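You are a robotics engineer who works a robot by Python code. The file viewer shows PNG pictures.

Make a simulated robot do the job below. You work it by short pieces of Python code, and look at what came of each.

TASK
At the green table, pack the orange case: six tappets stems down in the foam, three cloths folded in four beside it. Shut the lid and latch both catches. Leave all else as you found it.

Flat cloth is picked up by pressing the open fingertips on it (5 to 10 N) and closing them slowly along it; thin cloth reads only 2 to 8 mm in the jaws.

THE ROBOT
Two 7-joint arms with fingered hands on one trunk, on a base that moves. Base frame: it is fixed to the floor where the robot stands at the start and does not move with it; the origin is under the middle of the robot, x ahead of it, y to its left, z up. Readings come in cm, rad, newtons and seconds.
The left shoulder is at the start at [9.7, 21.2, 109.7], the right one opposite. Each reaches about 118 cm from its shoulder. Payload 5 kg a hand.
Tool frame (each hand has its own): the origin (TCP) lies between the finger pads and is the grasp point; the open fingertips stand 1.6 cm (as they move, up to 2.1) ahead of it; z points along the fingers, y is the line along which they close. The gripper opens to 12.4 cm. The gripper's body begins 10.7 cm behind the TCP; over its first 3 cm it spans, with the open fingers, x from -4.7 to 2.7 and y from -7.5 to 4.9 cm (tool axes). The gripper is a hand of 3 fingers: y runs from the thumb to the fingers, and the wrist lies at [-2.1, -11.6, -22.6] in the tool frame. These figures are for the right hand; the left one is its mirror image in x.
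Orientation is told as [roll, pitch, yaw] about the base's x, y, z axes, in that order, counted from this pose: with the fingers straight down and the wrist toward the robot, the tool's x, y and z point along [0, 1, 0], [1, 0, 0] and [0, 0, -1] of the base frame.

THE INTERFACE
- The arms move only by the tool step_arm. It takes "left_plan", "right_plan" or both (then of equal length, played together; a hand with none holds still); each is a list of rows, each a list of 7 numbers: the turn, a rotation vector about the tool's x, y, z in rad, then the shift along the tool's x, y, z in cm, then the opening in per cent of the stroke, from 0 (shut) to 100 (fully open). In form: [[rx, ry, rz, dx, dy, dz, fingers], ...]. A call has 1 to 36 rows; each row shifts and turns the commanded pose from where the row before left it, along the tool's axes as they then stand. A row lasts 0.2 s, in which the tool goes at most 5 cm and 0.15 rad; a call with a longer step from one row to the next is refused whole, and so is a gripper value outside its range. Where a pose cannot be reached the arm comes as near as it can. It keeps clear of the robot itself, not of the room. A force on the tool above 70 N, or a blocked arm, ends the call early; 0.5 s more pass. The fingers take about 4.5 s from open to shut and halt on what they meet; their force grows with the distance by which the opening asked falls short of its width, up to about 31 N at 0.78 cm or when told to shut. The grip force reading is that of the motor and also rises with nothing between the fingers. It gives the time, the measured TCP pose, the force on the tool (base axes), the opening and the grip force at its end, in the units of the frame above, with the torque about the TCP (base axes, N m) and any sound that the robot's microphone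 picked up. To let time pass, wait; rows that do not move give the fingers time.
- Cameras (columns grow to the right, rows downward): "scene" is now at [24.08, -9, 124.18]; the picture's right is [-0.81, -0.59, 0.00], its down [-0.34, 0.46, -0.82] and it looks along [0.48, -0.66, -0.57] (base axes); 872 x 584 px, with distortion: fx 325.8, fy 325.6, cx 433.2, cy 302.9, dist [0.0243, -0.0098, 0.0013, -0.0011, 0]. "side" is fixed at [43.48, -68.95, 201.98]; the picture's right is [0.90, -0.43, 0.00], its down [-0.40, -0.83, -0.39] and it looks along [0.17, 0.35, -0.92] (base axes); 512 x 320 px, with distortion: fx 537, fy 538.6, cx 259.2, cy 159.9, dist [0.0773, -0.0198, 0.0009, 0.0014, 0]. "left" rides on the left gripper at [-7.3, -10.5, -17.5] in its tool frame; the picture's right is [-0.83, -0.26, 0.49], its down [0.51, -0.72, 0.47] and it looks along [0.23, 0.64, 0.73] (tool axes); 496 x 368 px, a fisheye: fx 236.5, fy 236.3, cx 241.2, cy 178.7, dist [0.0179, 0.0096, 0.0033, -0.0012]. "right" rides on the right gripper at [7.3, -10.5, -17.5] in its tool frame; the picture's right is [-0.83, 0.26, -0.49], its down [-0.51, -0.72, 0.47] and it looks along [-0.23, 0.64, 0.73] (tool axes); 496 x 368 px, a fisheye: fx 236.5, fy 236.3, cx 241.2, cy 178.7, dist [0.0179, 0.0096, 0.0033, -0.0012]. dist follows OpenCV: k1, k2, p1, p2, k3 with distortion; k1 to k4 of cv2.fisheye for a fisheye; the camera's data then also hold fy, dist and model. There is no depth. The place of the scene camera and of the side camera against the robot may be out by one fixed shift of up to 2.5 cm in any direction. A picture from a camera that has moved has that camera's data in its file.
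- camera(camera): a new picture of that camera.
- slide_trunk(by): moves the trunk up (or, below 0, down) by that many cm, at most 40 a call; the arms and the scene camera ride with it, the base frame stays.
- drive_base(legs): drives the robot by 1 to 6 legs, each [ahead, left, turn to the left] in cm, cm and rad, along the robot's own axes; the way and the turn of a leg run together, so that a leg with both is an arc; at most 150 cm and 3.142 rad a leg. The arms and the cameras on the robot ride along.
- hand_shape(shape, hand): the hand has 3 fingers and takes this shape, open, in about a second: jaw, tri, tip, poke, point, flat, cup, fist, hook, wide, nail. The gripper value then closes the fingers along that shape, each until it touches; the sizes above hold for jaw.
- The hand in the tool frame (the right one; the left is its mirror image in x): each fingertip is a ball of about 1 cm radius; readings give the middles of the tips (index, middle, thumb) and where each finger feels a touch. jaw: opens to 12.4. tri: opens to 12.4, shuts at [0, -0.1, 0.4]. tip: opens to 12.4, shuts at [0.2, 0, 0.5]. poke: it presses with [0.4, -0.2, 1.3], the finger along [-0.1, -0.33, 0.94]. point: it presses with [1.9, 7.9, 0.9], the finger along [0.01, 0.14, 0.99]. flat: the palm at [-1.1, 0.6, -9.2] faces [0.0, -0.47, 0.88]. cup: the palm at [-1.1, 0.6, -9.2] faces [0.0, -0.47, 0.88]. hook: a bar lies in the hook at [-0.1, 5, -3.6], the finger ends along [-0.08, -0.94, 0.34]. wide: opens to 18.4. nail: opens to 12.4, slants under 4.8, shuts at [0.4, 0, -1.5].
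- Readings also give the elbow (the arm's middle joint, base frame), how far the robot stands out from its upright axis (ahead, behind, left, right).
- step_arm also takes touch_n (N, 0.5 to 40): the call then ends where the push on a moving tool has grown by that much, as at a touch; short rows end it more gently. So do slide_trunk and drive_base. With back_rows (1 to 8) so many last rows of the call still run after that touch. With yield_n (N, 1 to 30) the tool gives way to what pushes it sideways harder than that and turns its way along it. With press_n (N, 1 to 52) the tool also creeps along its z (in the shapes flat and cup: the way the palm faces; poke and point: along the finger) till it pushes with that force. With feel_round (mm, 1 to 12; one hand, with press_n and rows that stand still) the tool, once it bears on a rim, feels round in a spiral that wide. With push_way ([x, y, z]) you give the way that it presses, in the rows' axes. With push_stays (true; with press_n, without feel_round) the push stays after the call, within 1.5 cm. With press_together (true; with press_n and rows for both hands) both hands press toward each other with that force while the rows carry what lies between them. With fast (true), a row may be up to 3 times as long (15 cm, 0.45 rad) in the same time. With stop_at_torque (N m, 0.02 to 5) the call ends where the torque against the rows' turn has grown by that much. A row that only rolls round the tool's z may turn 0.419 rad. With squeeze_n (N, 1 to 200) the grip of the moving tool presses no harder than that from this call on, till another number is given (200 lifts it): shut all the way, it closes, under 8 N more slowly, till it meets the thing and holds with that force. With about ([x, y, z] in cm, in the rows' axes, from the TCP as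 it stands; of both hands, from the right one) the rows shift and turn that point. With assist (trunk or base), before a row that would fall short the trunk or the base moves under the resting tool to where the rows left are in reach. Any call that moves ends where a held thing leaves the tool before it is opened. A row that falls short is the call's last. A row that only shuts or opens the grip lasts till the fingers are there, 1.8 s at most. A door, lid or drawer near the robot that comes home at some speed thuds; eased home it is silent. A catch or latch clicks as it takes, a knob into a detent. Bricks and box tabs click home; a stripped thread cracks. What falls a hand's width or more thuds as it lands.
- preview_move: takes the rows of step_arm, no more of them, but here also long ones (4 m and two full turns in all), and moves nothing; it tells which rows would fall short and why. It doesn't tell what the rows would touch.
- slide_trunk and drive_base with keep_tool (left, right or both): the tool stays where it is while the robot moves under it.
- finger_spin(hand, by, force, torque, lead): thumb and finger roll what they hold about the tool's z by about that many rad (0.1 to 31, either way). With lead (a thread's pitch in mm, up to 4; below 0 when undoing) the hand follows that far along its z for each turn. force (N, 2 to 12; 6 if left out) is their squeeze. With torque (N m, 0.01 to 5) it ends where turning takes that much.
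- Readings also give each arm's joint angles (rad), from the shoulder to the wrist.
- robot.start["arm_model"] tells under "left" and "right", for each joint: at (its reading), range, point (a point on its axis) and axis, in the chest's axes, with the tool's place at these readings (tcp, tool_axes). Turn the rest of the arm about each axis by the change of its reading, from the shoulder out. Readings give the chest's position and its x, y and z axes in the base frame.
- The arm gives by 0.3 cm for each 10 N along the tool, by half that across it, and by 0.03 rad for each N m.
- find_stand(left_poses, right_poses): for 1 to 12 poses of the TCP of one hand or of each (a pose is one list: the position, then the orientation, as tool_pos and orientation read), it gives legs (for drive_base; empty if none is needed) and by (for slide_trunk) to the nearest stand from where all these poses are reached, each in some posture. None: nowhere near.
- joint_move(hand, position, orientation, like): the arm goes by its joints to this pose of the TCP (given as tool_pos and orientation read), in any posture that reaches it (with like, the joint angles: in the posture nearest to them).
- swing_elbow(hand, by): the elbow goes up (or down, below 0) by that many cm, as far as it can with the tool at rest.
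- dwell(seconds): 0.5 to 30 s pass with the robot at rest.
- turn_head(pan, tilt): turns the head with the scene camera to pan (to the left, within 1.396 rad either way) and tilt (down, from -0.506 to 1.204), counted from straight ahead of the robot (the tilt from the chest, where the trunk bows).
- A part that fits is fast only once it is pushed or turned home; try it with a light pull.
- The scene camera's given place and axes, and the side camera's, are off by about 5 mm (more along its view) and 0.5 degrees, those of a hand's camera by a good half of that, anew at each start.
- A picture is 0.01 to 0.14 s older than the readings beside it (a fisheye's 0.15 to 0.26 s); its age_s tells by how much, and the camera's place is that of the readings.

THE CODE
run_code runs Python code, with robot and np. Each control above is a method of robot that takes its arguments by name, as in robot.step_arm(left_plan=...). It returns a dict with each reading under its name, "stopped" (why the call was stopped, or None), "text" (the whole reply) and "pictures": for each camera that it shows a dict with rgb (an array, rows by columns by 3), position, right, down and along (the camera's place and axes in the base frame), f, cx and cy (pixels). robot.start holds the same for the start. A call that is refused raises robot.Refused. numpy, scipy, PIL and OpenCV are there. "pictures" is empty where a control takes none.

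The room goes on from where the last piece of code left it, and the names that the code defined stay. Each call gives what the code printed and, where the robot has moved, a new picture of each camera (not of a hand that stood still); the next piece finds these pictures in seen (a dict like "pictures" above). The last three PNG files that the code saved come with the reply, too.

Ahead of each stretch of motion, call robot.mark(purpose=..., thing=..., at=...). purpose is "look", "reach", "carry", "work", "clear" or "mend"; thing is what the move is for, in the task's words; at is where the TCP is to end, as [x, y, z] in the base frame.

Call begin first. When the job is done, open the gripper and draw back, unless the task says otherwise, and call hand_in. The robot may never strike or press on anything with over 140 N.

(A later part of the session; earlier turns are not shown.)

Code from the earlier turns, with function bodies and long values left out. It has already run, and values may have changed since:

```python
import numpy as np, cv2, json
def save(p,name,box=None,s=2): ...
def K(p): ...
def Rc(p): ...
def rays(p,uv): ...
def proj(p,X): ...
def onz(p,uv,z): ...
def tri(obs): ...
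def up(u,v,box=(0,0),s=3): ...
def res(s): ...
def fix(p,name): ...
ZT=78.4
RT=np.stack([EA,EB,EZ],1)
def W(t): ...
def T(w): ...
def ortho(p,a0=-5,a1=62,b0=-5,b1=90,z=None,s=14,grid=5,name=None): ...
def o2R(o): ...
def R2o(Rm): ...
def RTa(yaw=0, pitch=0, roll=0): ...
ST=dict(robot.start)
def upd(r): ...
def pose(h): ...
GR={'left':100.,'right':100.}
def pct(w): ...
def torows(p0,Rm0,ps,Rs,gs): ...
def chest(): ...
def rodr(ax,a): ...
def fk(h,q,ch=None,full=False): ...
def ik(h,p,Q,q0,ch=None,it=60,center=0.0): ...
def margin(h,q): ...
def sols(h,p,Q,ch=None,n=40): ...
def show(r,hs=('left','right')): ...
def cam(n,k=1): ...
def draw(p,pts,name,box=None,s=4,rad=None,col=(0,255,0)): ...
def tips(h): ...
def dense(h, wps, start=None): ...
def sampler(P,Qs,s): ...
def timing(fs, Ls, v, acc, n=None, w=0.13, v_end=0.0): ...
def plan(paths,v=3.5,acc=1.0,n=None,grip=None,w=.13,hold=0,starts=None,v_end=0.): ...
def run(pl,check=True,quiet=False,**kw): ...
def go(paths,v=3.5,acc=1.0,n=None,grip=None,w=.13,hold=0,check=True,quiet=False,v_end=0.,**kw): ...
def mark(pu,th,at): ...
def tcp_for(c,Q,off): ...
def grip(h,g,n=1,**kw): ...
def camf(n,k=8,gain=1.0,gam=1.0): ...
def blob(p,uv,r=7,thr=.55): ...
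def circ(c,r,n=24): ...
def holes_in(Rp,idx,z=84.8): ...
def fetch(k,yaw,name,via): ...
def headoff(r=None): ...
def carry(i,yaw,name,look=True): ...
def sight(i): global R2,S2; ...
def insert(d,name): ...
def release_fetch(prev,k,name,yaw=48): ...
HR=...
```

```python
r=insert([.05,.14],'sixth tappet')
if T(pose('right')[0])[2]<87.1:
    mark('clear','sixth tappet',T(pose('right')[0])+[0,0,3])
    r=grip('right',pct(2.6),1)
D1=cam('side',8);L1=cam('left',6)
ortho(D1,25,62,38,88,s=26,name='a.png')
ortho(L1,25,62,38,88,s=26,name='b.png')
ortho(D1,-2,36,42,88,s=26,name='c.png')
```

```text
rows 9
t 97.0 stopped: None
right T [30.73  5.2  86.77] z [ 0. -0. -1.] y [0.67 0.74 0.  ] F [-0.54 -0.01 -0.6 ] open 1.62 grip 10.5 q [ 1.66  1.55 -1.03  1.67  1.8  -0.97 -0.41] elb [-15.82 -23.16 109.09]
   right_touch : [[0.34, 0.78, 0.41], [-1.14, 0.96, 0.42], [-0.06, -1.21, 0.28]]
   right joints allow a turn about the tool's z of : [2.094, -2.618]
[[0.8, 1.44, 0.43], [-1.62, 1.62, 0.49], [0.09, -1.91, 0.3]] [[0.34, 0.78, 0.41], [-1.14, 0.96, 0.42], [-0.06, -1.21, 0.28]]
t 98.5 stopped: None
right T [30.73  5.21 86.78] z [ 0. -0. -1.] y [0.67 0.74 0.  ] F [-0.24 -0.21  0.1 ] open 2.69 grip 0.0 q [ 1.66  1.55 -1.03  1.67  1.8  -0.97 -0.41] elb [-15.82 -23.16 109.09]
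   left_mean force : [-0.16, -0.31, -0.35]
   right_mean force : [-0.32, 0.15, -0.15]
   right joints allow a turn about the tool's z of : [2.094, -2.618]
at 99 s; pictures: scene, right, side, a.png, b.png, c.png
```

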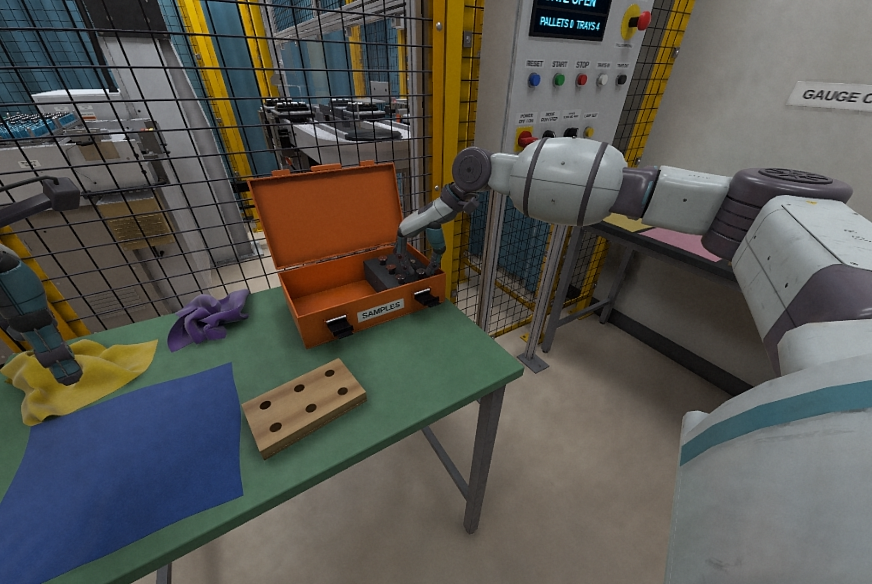

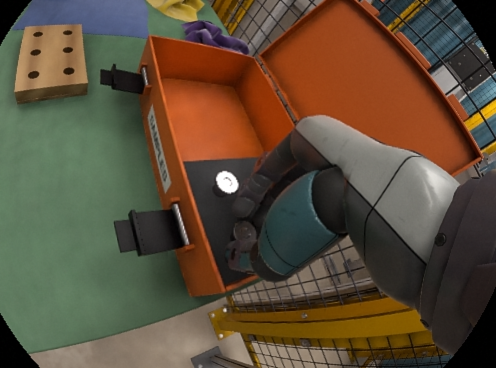

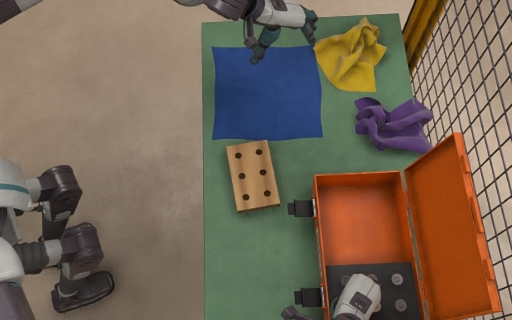

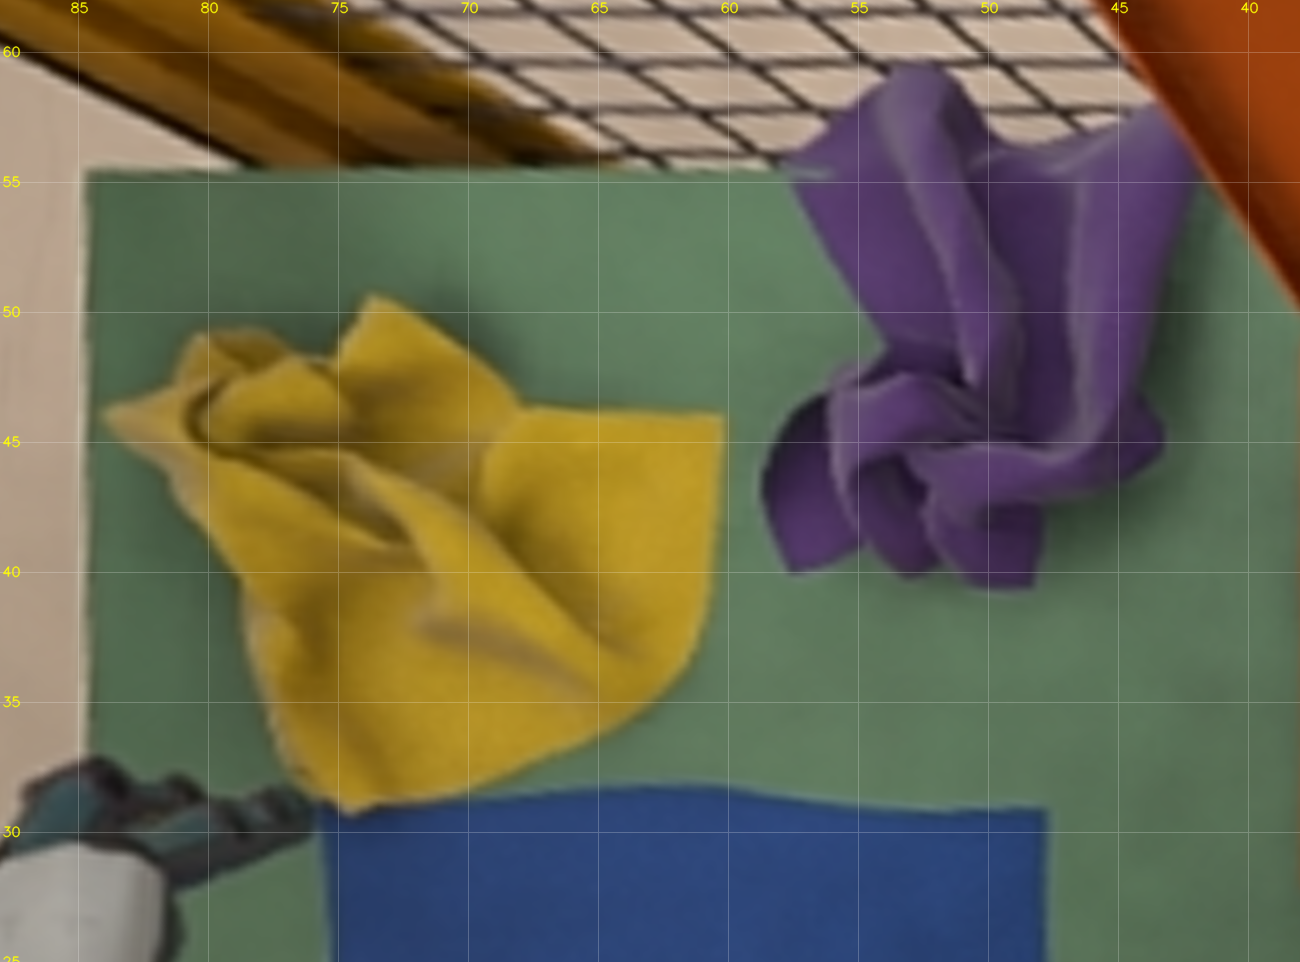

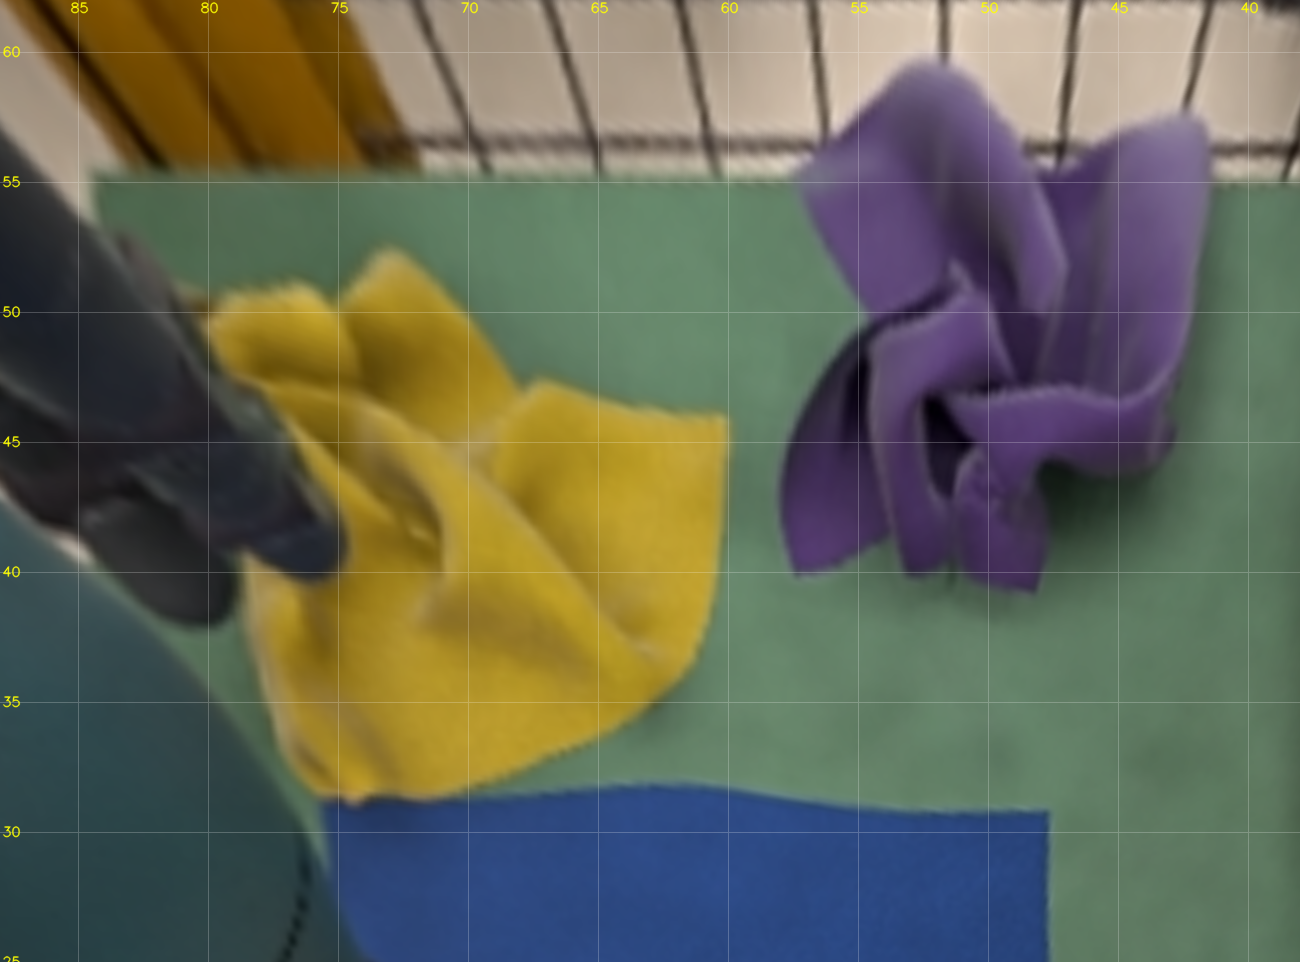

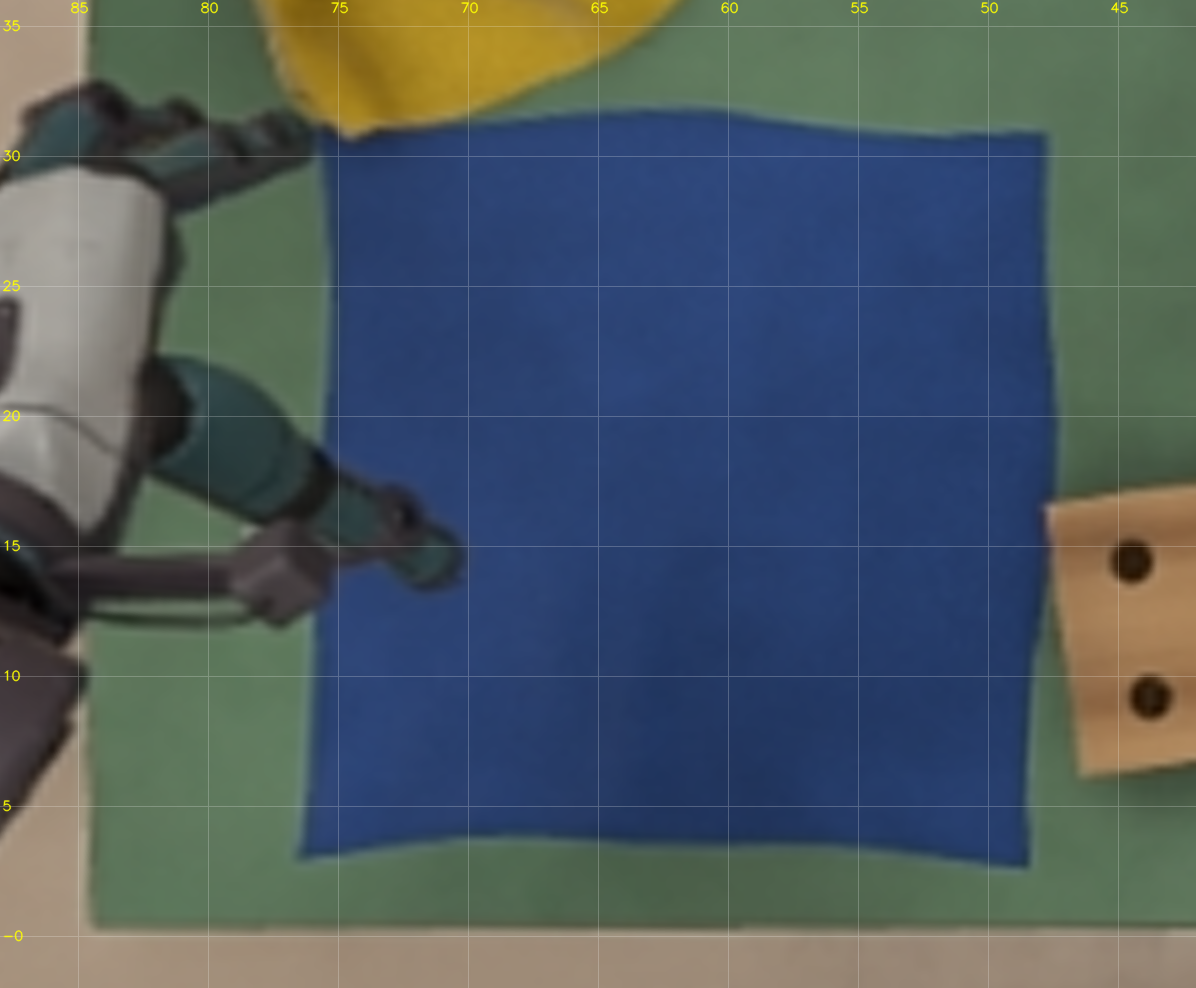

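```python
QR=RTa(40,2);QL=RTa(-40,2)
cNR=np.array([2.6,48.5]);cNL=np.array([3.0,76.5])
gR=np.array([cNR[0]+2.5,cNR[1]+2.45,81.3]);gL=np.array([cNL[0]+2.5,cNL[1]-2.45,81.3])
pR=T(pose('right')[0]);pL=T(pose('left')[0])
pl=plan({'right':[(pR+[0,0,2.6],None),(pR+[-5,8,4.8],None),([12,36,88.5],QR),(gR+[0,-.5,2.5],QR),(gR,QR)],
         'left':[(pL+[-1,.7,-.5],RTa(19)),(pL+[-4,3,-2],RTa(7)),([9,71,88.5],RTa(-25)),(gL+[0,0,2.5],QL),(gL,QL)]},v=3.5,acc=.5,grip={'right':lambda u:pct(2.6) if u<.08 else pct(3.8),'left':pct(3.8)})
print(len(pl['left_plan']),robot.preview_move(**pl)['text'])
mark('look','blue cloth',pR)
r=show(robot.turn_head(pan=-0.1,tilt=0.7),[]);print(r['head pan, tilt'])
mark('reach','blue cloth',gR)
r=run(pl)
S1=cam('scene',4);ortho(S1,-2,36,42,88,s=24,name='a.png')
print(ST['left_fingertips'],ST['right_fingertips'])
```

```text
24 every row is in reach
left fingertips at the last pose, as now bent (base frame): [[73.7, 5.9, 81.1], [76.0, 7.0, 81.1], [67.9, 19.0, 80.8]]
right fingertips at the last pose, as now bent (base frame): [[63.7, -7.0, 81.0], [64.6, -9.3, 81.0], [59.6, -9.2, 81.1]]
t 100.1 stopped: None
[-0.101, 0.702]
rows 24
t 105.2 stopped: None
right T [ 4.96 50.97 81.41] z [ 0.02  0.02 -1.  ] y [0.77 0.64 0.03] F [-0.37 -0.15  0.  ] open 3.77 grip 0.0 q [ 1.68  0.89 -1.17  2.35  0.76 -1.44  1.05] elb [ 2.17 -1.78 95.  ]
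left T [ 5.49 74.04 81.29] z [ 0.03 -0.02 -1.  ] y [ 0.77 -0.64  0.03] F [-0.05 -0.13 -0.1 ] open 3.78 grip 0.1 q [ 1.7   0.92 -1.07  1.94  1.44 -1.09 -0.19] elb [-42.04 102.53  96.07]
   left joints allow a turn about the tool's z of : [2.967, -2.793]
   right joints allow a turn about the tool's z of : [1.745, -4.189]
[[-0.73, 2.73, 0.5], [1.54, 2.79, 0.52], [0.07, -3.02, 0.37]] [[0.84, 2.84, 0.55], [-1.46, 2.9, 0.53], [-0.02, -3.0, 0.22]]
at 105 s; pictures: scene, right, left, side, a.png
```

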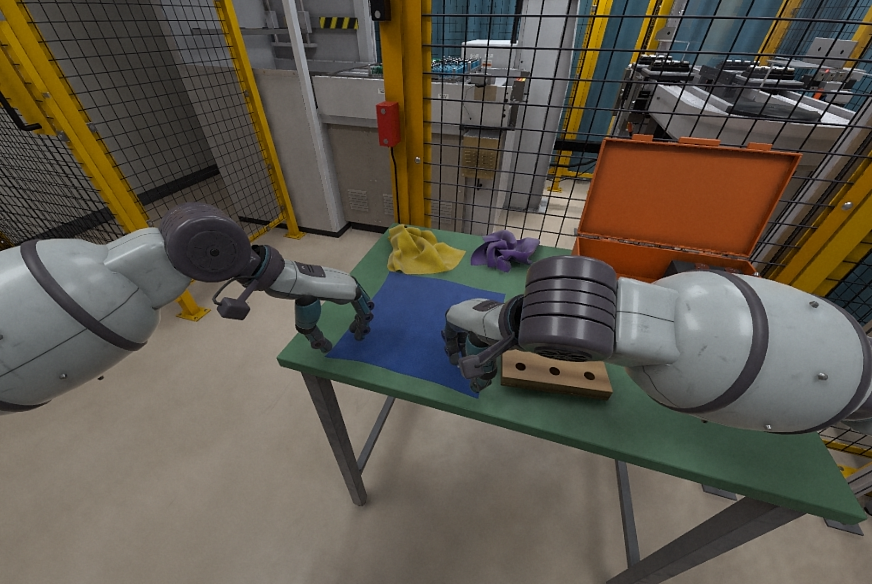

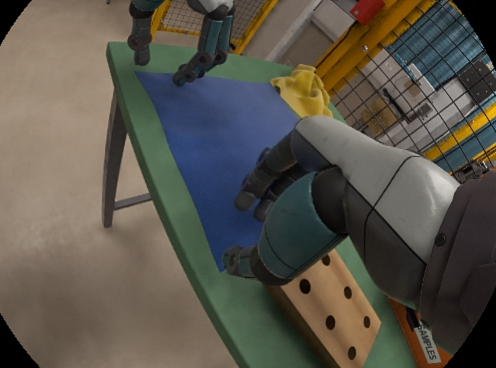

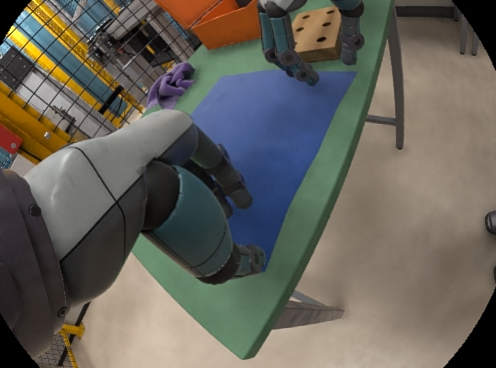

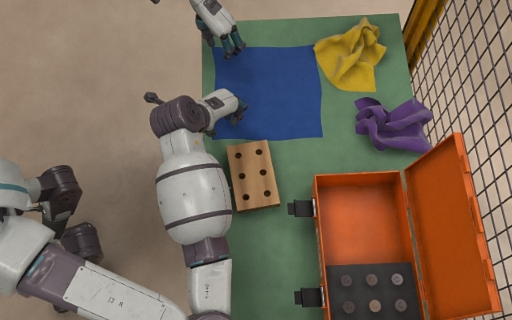

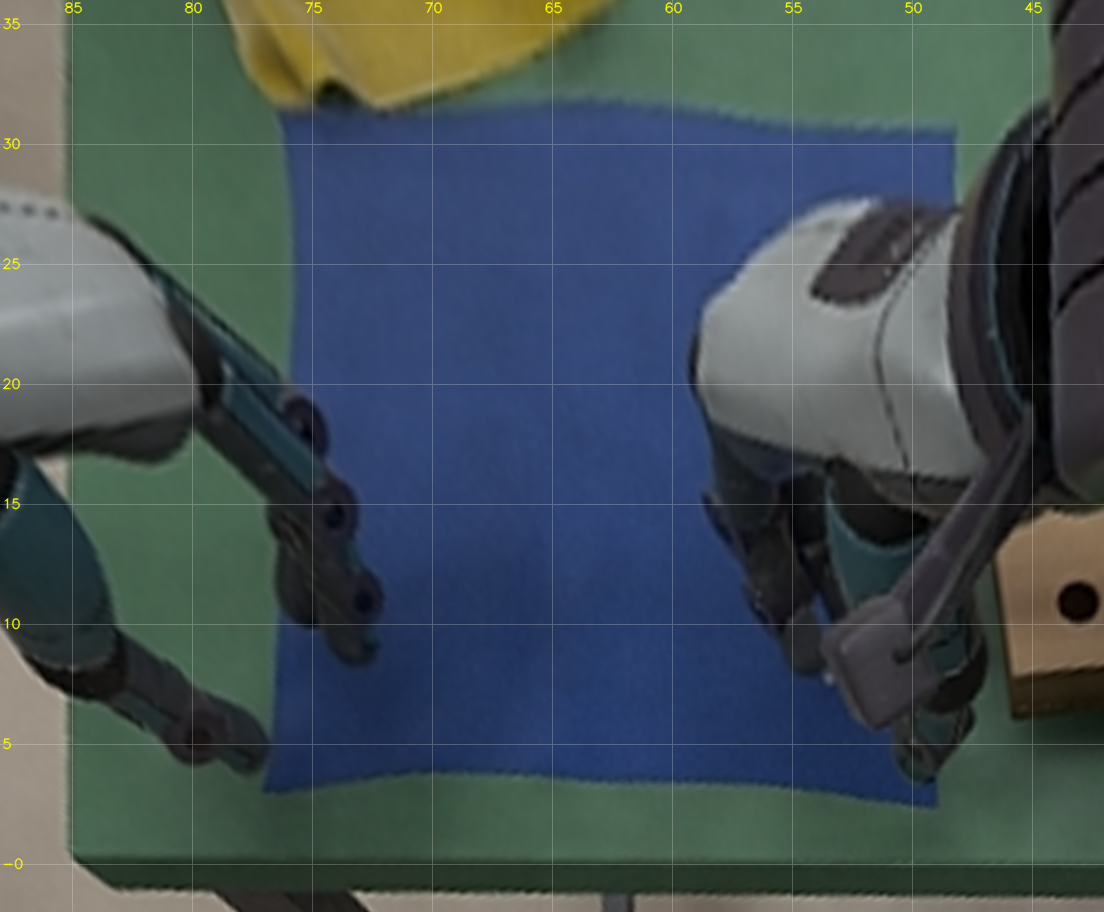

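```python
mark('reach','blue cloth',gR-[0,0,1.3])
def still(g): return [0,0,0,0,0,0,float(g)]
g0=pct(3.8)
rows=[[0,0,0,0,0,.5,g0],[0,0,0,0,0,.4,g0]]+[still(g0)]*4
r=show(robot.step_arm(left_plan=rows,right_plan=rows,press_n=7))
rows=[still(pct(w)) for w in (3.4,3.0,2.6,2.2,1.8,1.4,0,0)]
mark('work','blue cloth',gR-[0,0,1.3])
r=show(robot.step_arm(left_plan=rows,right_plan=rows,press_n=7,squeeze_n=25));GR['left']=GR['right']=0
print(ST['left_fingertips'],ST['right_fingertips'])
def two(name,a,b,ba,bb,s):
    A=a['rgb'][ba[1]:ba[3],ba[0]:ba[2]];B=b['rgb'][bb[1]:bb[3],bb[0]:bb[2]]
    h=max(len(A),len(B));im=np.zeros((h,A.shape[1]+B.shape[1],3),np.uint8);im[:len(A),:A.shape[1]]=A;im[:len(B),A.shape[1]:]=B;save(im,name,s=s)
L1=camf('left',3,1.4,.9);R1=camf('right',3,1.4,.9);S1=camf('scene',4,1.5,.9)
two('a.png',L1,R1,(180,160,320,310),(170,160,310,310),5)
save(S1,'b.png',(290,260,540,420),s=5.5)
```

```text
t 107.0 stopped: None
left T [ 5.52 74.02 79.62] z [ 0.02 -0.02 -1.  ] y [ 0.77 -0.64  0.03] F [0.24 0.21 6.3 ] open 3.91 grip 0.0 q [ 1.67  0.91 -1.08  1.93  1.42 -1.07 -0.2 ] elb [-42.06 102.29  95.41]
right T [ 5.04 50.96 79.9 ] z [ 0.02  0.02 -1.  ] y [0.77 0.64 0.03] F [-0.56  0.31  7.9 ] open 3.63 grip 0.1 q [ 1.66  0.89 -1.18  2.34  0.73 -1.42  1.04] elb [ 1.88 -1.92 94.19]
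   left_mean force : [0.11, 0.25, 4.87]
   left_touch : [None, None, [-0.47, -3.34, 1.56]]
   right_mean force : [-0.09, 0.06, 5.91]
   right_touch : [None, None, [0.56, -3.44, 1.74]]
   left joints allow a turn about the tool's z of : [2.967, -2.793]
   right joints allow a turn about the tool's z of : [1.745, -4.189]
t 111.7 stopped: None
left T [ 5.54 73.91 79.54] z [ 0.03 -0.03 -1.  ] y [ 0.77 -0.64  0.04] F [-1.65 -1.77  8.  ] open 0.0 grip 25.3 q [ 1.67  0.91 -1.07  1.93  1.42 -1.07 -0.2 ] elb [-42.12 102.26  95.2 ]
right T [ 4.95 51.01 79.77] z [ 0.03  0.03 -1.  ] y [0.77 0.64 0.04] F [-0.02  1.08  7.5 ] open 0.0 grip 25.0 q [ 1.65  0.89 -1.18  2.34  0.71 -1.42  1.05] elb [ 1.71 -2.01 93.9 ]
   left_mean force : [-0.17, -0.36, 6.96]
   right_mean force : [0.37, 0.55, 6.98]
   left joints allow a turn about the tool's z of : [2.967, -2.793]
   right joints allow a turn about the tool's z of : [1.745, -4.189]
[[-0.94, 0.54, 0.56], [1.54, 0.35, 0.37], [0.14, -0.42, 0.29]] [[0.73, 0.52, 0.54], [-1.72, 0.15, 0.44], [-0.48, 0.1, 0.06]]
at 113 s; pictures: scene, right, left, side, a.png, b.png
```

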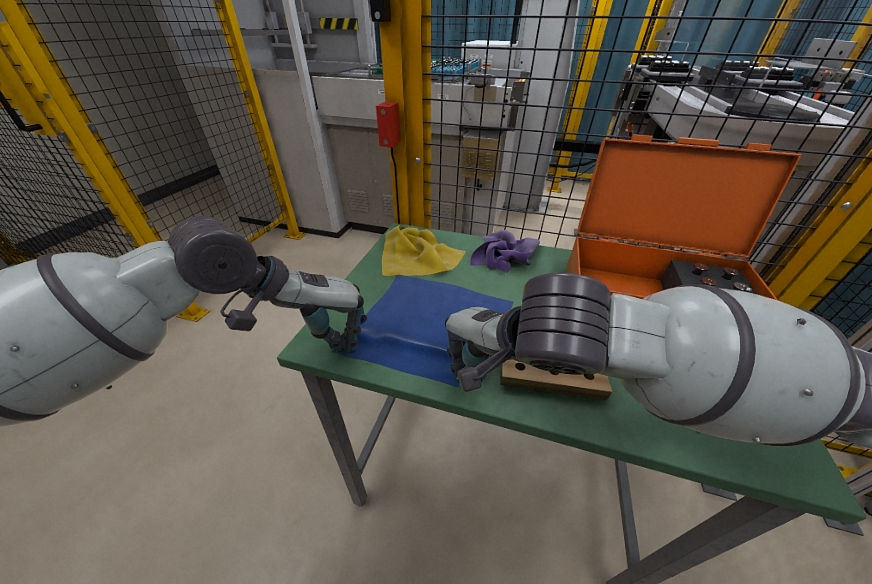

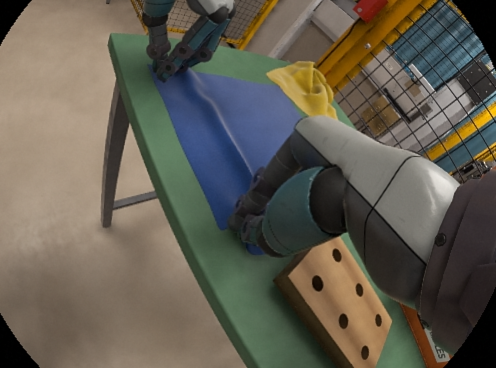

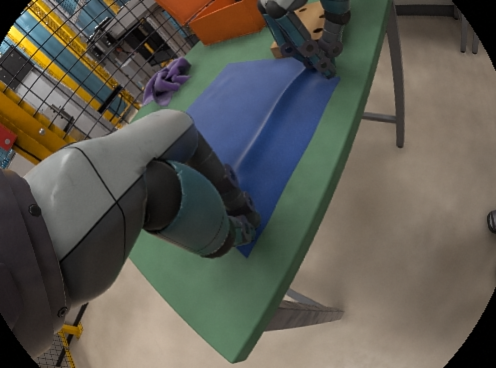

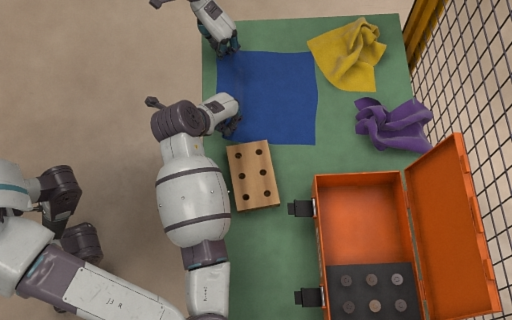

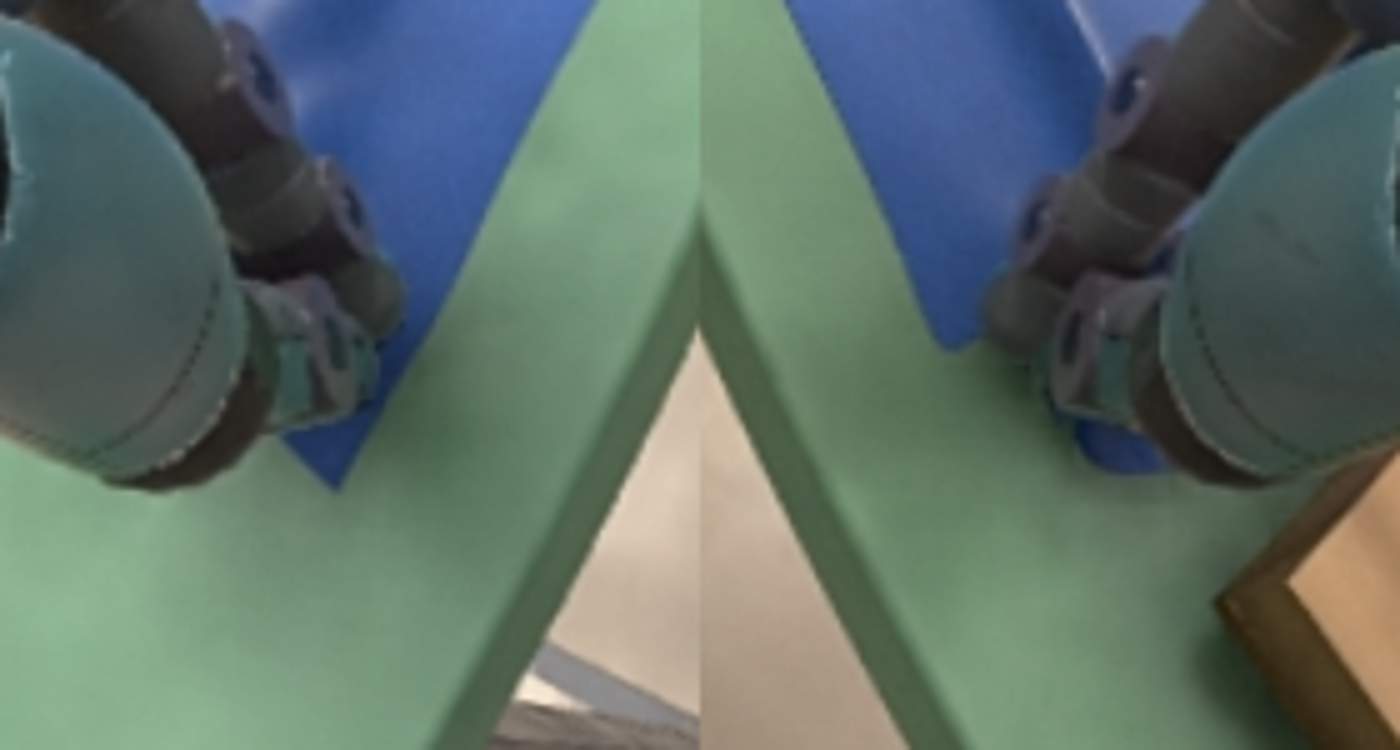

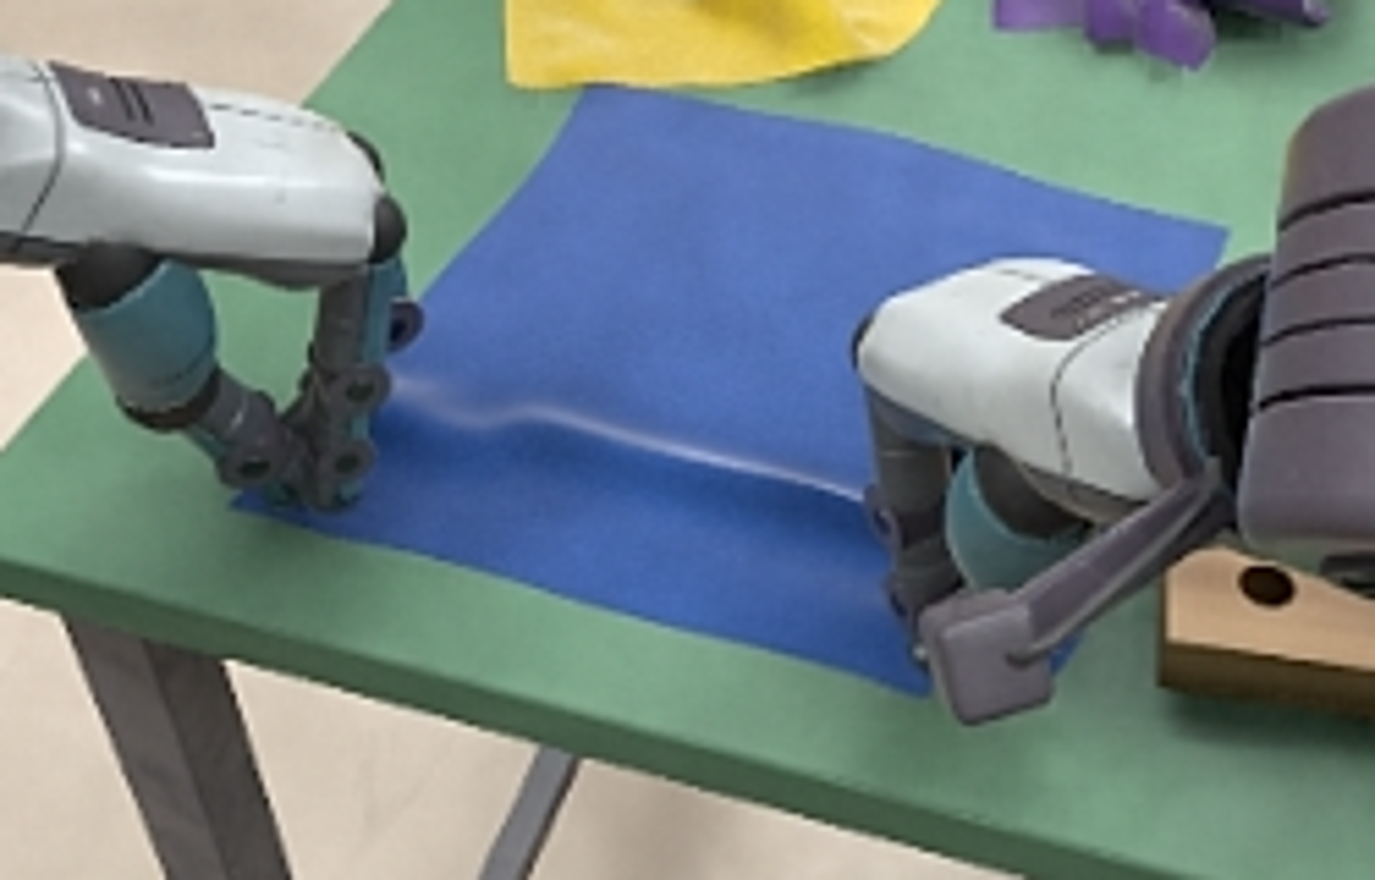

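```python
D1=camf('side',8,1.4,.9);L1=camf('left',6,1.6,.9);R1=camf('right',6,1.6,.9)
ortho(D1,-2,36,42,88,s=26,name='a.png')
two('b.png',L1,R1,(270,30,360,110),(125,20,215,100),8)
print(r['text'])
```

```text
t: 111.7
left_tool_pos: [71.22, 12.5, 79.54]
left_orientation: [-0.002, -0.037, -1.091]
left_ft_force: [-2.2, -1.0, 8.0]
left_mean force: [-0.17, -0.36, 6.96]
left_torque: [-0.01, 0.08, -0.02]
left_opening: 0.0
left_grasp_force: 25.3
left_shape: jaw
left_fingertips: [[-0.94, 0.54, 0.56], [1.54, 0.35, 0.37], [0.14, -0.42, 0.29]]
left_joint angles: [1.665, 0.909, -1.075, 1.927, 1.424, -1.066, -0.199]
left_elbow: [38.11, 56.99, 95.2]
right_tool_pos: [61.87, -8.41, 79.77]
right_orientation: [0.005, -0.038, 0.304]
right_ft_force: [0.4, 1.0, 7.5]
right_mean force: [0.37, 0.55, 6.98]
right_torque: [0.02, -0.08, 0.0]
right_opening: 0.0
right_grasp_force: 25.0
right_shape: jaw
right_fingertips: [[0.73, 0.52, 0.54], [-1.72, 0.15, 0.44], [-0.48, 0.1, 0.06]]
right_joint angles: [1.648, 0.885, -1.176, 2.344, 0.71, -1.419, 1.047]
right_elbow: [38.51, -56.11, 93.9]
left joints allow a turn about the tool's z of: [2.967, -2.793]
right joints allow a turn about the tool's z of: [1.745, -4.189]
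trunk travel left (down, up): [-28.6, 27.8]
robot x, y, heading: [0.17, -0.06, 0.001]
stands out: [76.0, 30.0, 66.0, 65.0]
chest position: [7.9, -0.0, 110.92]
chest axes: [[0.8138, 0.0002, -0.5812], [-0.0002, 1.0, 0.0001], [0.5812, 0.0001, 0.8138]]
head pan, tilt: [-0.101, 0.702]
at 113 s; pictures: a.png, b.png
```

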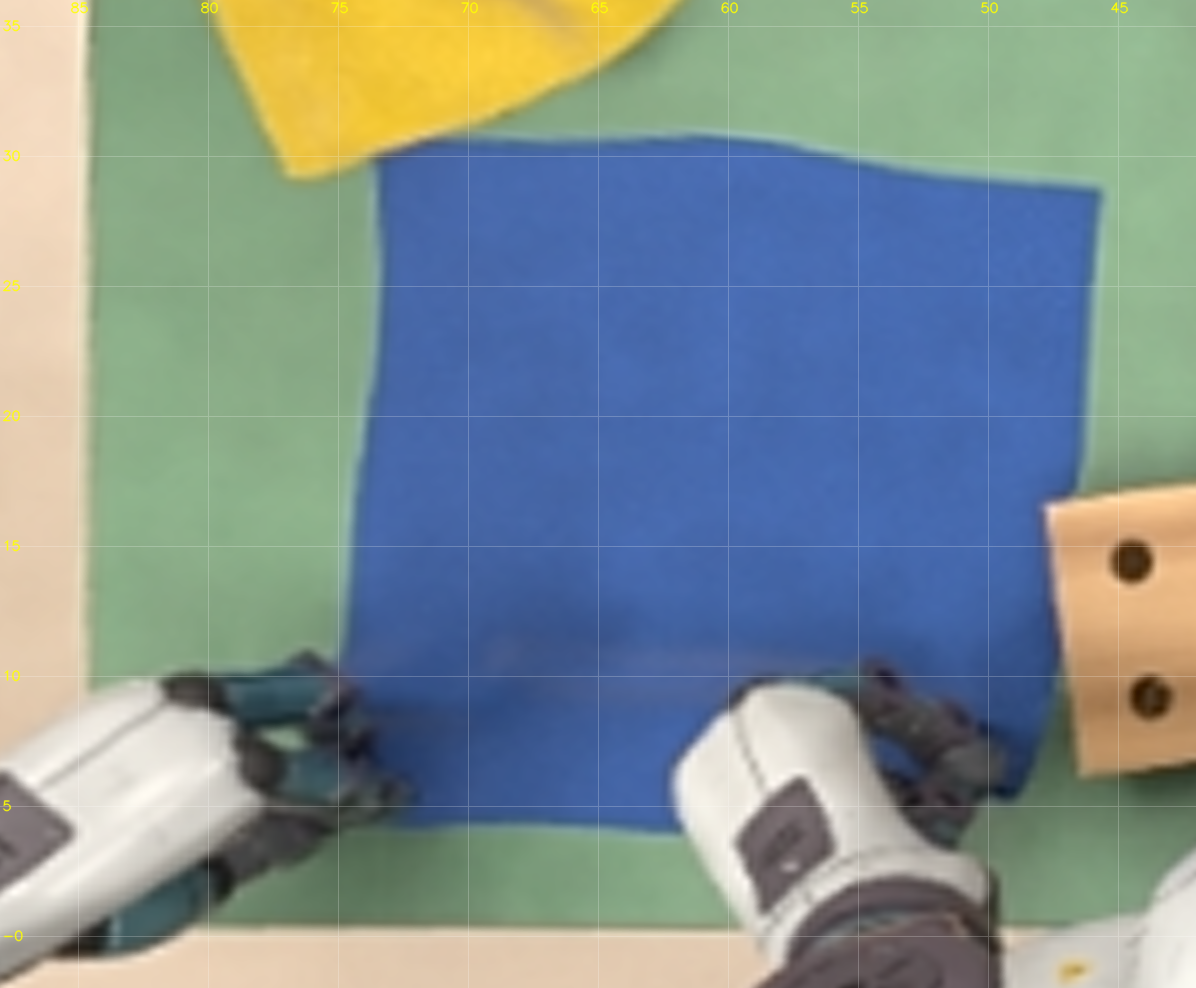

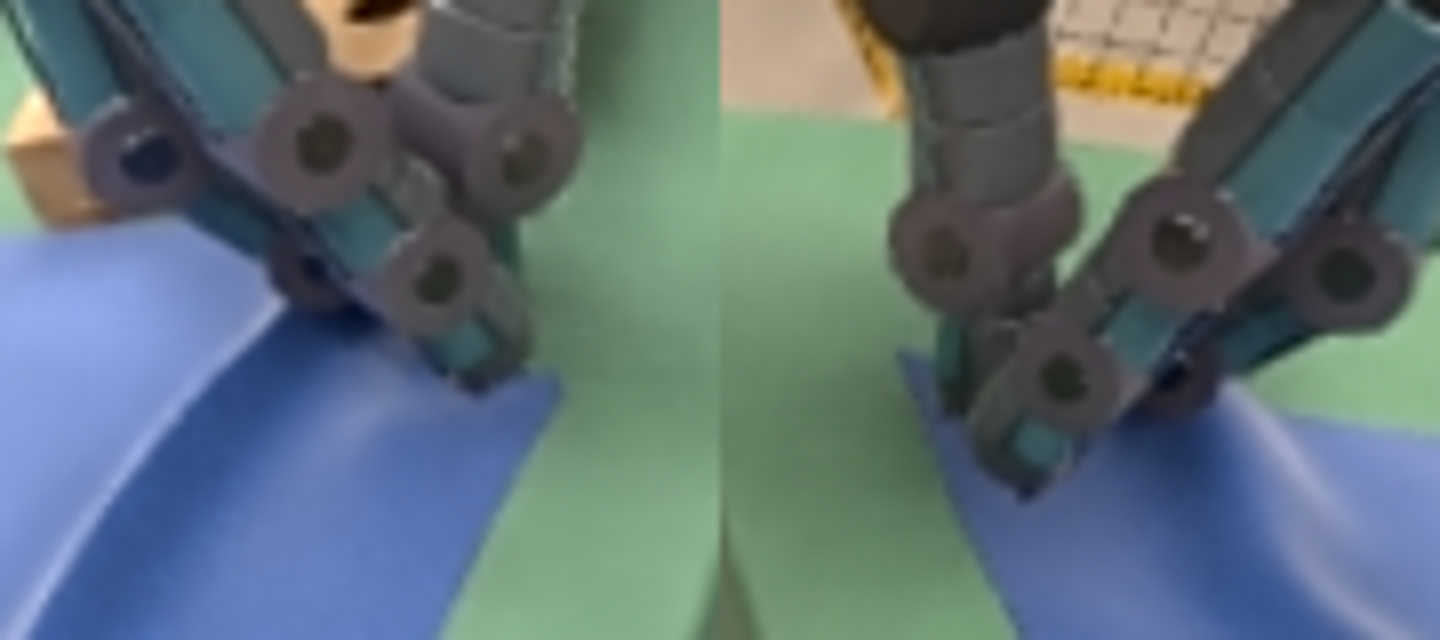

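```python
print('corner',T(onz(L1,[up(338,491,(180,160),5)],ZT+.1)[0]))
def cop(h,r=None):
    p,Q=pose(h);F=Q.T@np.array(ST[h+'_ft_force']);M=Q.T@np.array(ST[h+'_torque'])*100
    # contact at tool z=1.5
    y=(M[0]+1.5*F[1])/F[2];x=-(M[1]-1.5*F[0])/F[2]
    return np.round([x,y],2),F
cL=T(onz(L1,[up(338,491,(180,160),5)],ZT+.1)[0])
QL=RTa(-40,0);dy=RT.T@QL[:,1]
gL=cL+dy*(3.3+.9);gL[2]=80.3
pL=T(pose('left')[0])
mark('mend','blue cloth',gL)
r=go({'left':[(pL+[0,0,1.4],QL),(gL+[0,0,.8],QL),(gL,QL)]},v=1,acc=.5,n=10,grip={'left':lambda u:0 if u<.15 else pct(4.0)})
rows=[[0,0,0,0,0,.3,pct(4)]]+[still(pct(4))]*4
r=show(robot.step_arm(left_plan=rows,press_n=8),['left']);print(cop('left'),ST['left_fingertips'])
L1=camf('left',3,1.4,.9);R1=camf('right',3,1.6,.9)
two('a.png',L1,R1,(190,170,310,290),(115,5,235,125),6)
```

```text
corner [ 3.77 75.97 78.5 ]
rows 10
t 114.9 stopped: None
left T [ 6.97 73.3  79.99] z [ 0.  0. -1.] y [ 0.77 -0.64  0.  ] F [-0.21  0.24 -0.3 ] open 3.68 grip 0.0 q [ 1.7   0.86 -1.08  1.89  1.41 -1.12 -0.18] elb [-39.76 101.51  95.3 ]
   left joints allow a turn about the tool's z of : [2.967, -2.793]
t 116.4 stopped: None
left T [ 7.   73.25 79.57] z [-0.  0. -1.] y [ 0.77 -0.64 -0.  ] F [0.2 0.3 6.9] open 4.0 grip 0.1 q [ 1.69  0.86 -1.09  1.89  1.4  -1.12 -0.18] elb [-39.7  101.41  95.01]
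   left_mean force : [0.38, 0.02, 8.61]
   left_touch : [[-1.27, 3.12, 1.63], None, None]
   right_mean force : [0.44, -0.28, 6.5]
   left joints allow a turn about the tool's z of : [2.967, -2.793]
(array([-0.74,  0.65]), array([ 0.37, -0.05, -6.9 ])) [[-0.82, 2.98, 0.49], [1.55, 2.88, 0.45], [0.01, -3.1, 0.29]]
at 116 s; pictures: scene, left, side, a.png
```

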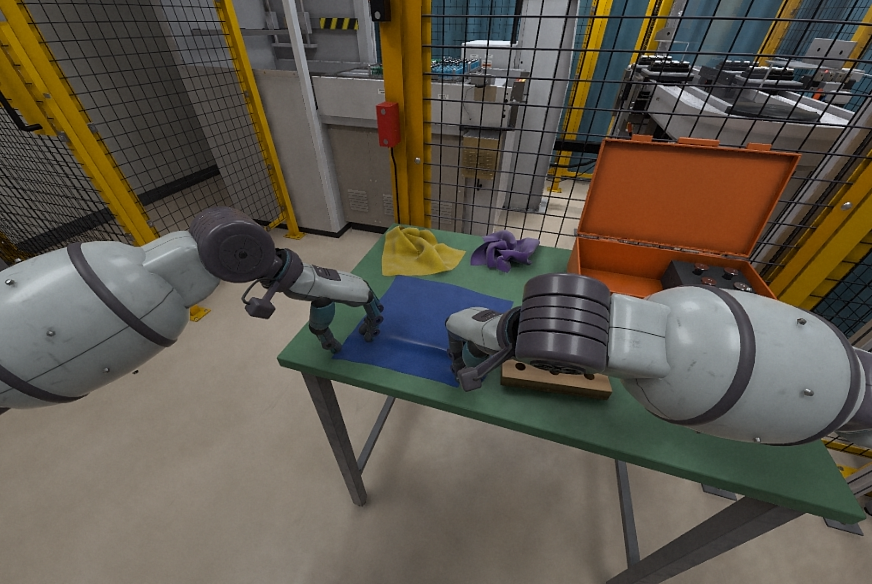

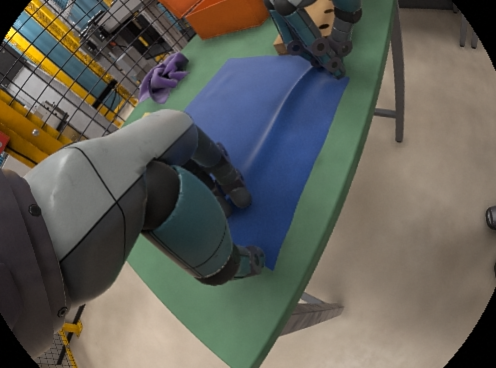

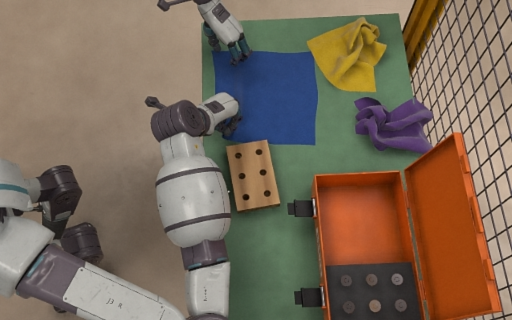

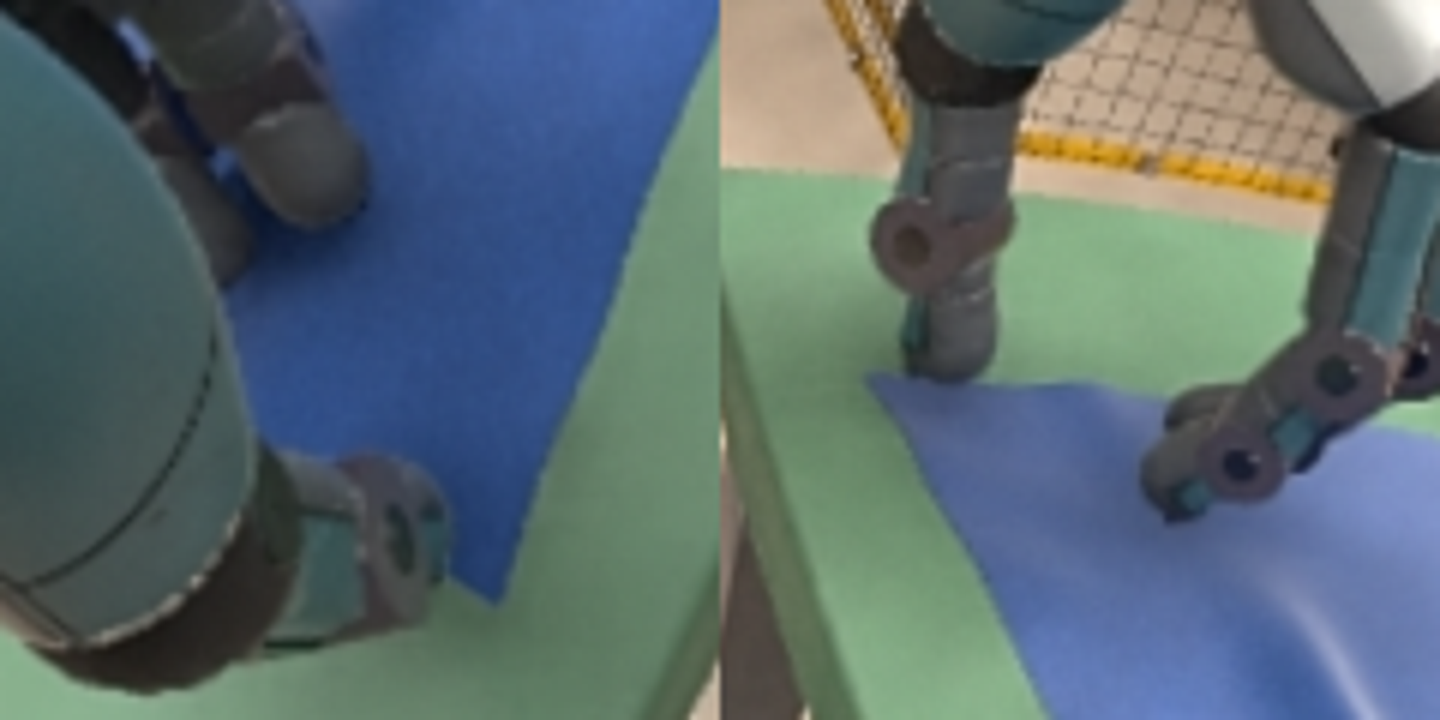

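```python
ws=(3.6,3.2,2.8,2.4,2.0,1.6,1.25,0,0)
rows=[[0,0,0,0,.17 if w>0 else .2,0,pct(w)] for w in ws[:-1]]+[still(0)]
mark('work','blue cloth',gL+dy*1.4-[0,0,.7])
r=show(robot.step_arm(left_plan=rows,press_n=8,squeeze_n=25),['left']);GR['left']=0;print(cop('left'),ST['left_fingertips'])
L1=camf('left',3,1.4,.9);R1=camf('right',3,1.6,.9);S1=camf('scene',4,1.5,.9)
two('a.png',L1,R1,(190,170,310,290),(115,5,235,125),6)
save(S1,'b.png',(290,260,540,420),s=5.5)
```

```text
t 118.8 stopped: None
left T [ 8.09 72.39 79.34] z [ 0. -0. -1.] y [ 0.77 -0.64  0.  ] F [-0.15  1.67  9.3 ] open 0.66 grip 25.1 q [ 1.69  0.83 -1.09  1.87  1.39 -1.12 -0.17] elb [-38.66 100.9   94.61]
   left joints allow a turn about the tool's z of : [2.967, -2.793]
(array([-1.13,  1.28]), array([ 1.2 , -1.15, -9.3 ])) [[-0.93, 0.79, 0.33], [1.47, 0.67, 0.06], [-0.09, -0.31, 0.06]]
at 119 s; pictures: scene, left, side, a.png, b.png
```

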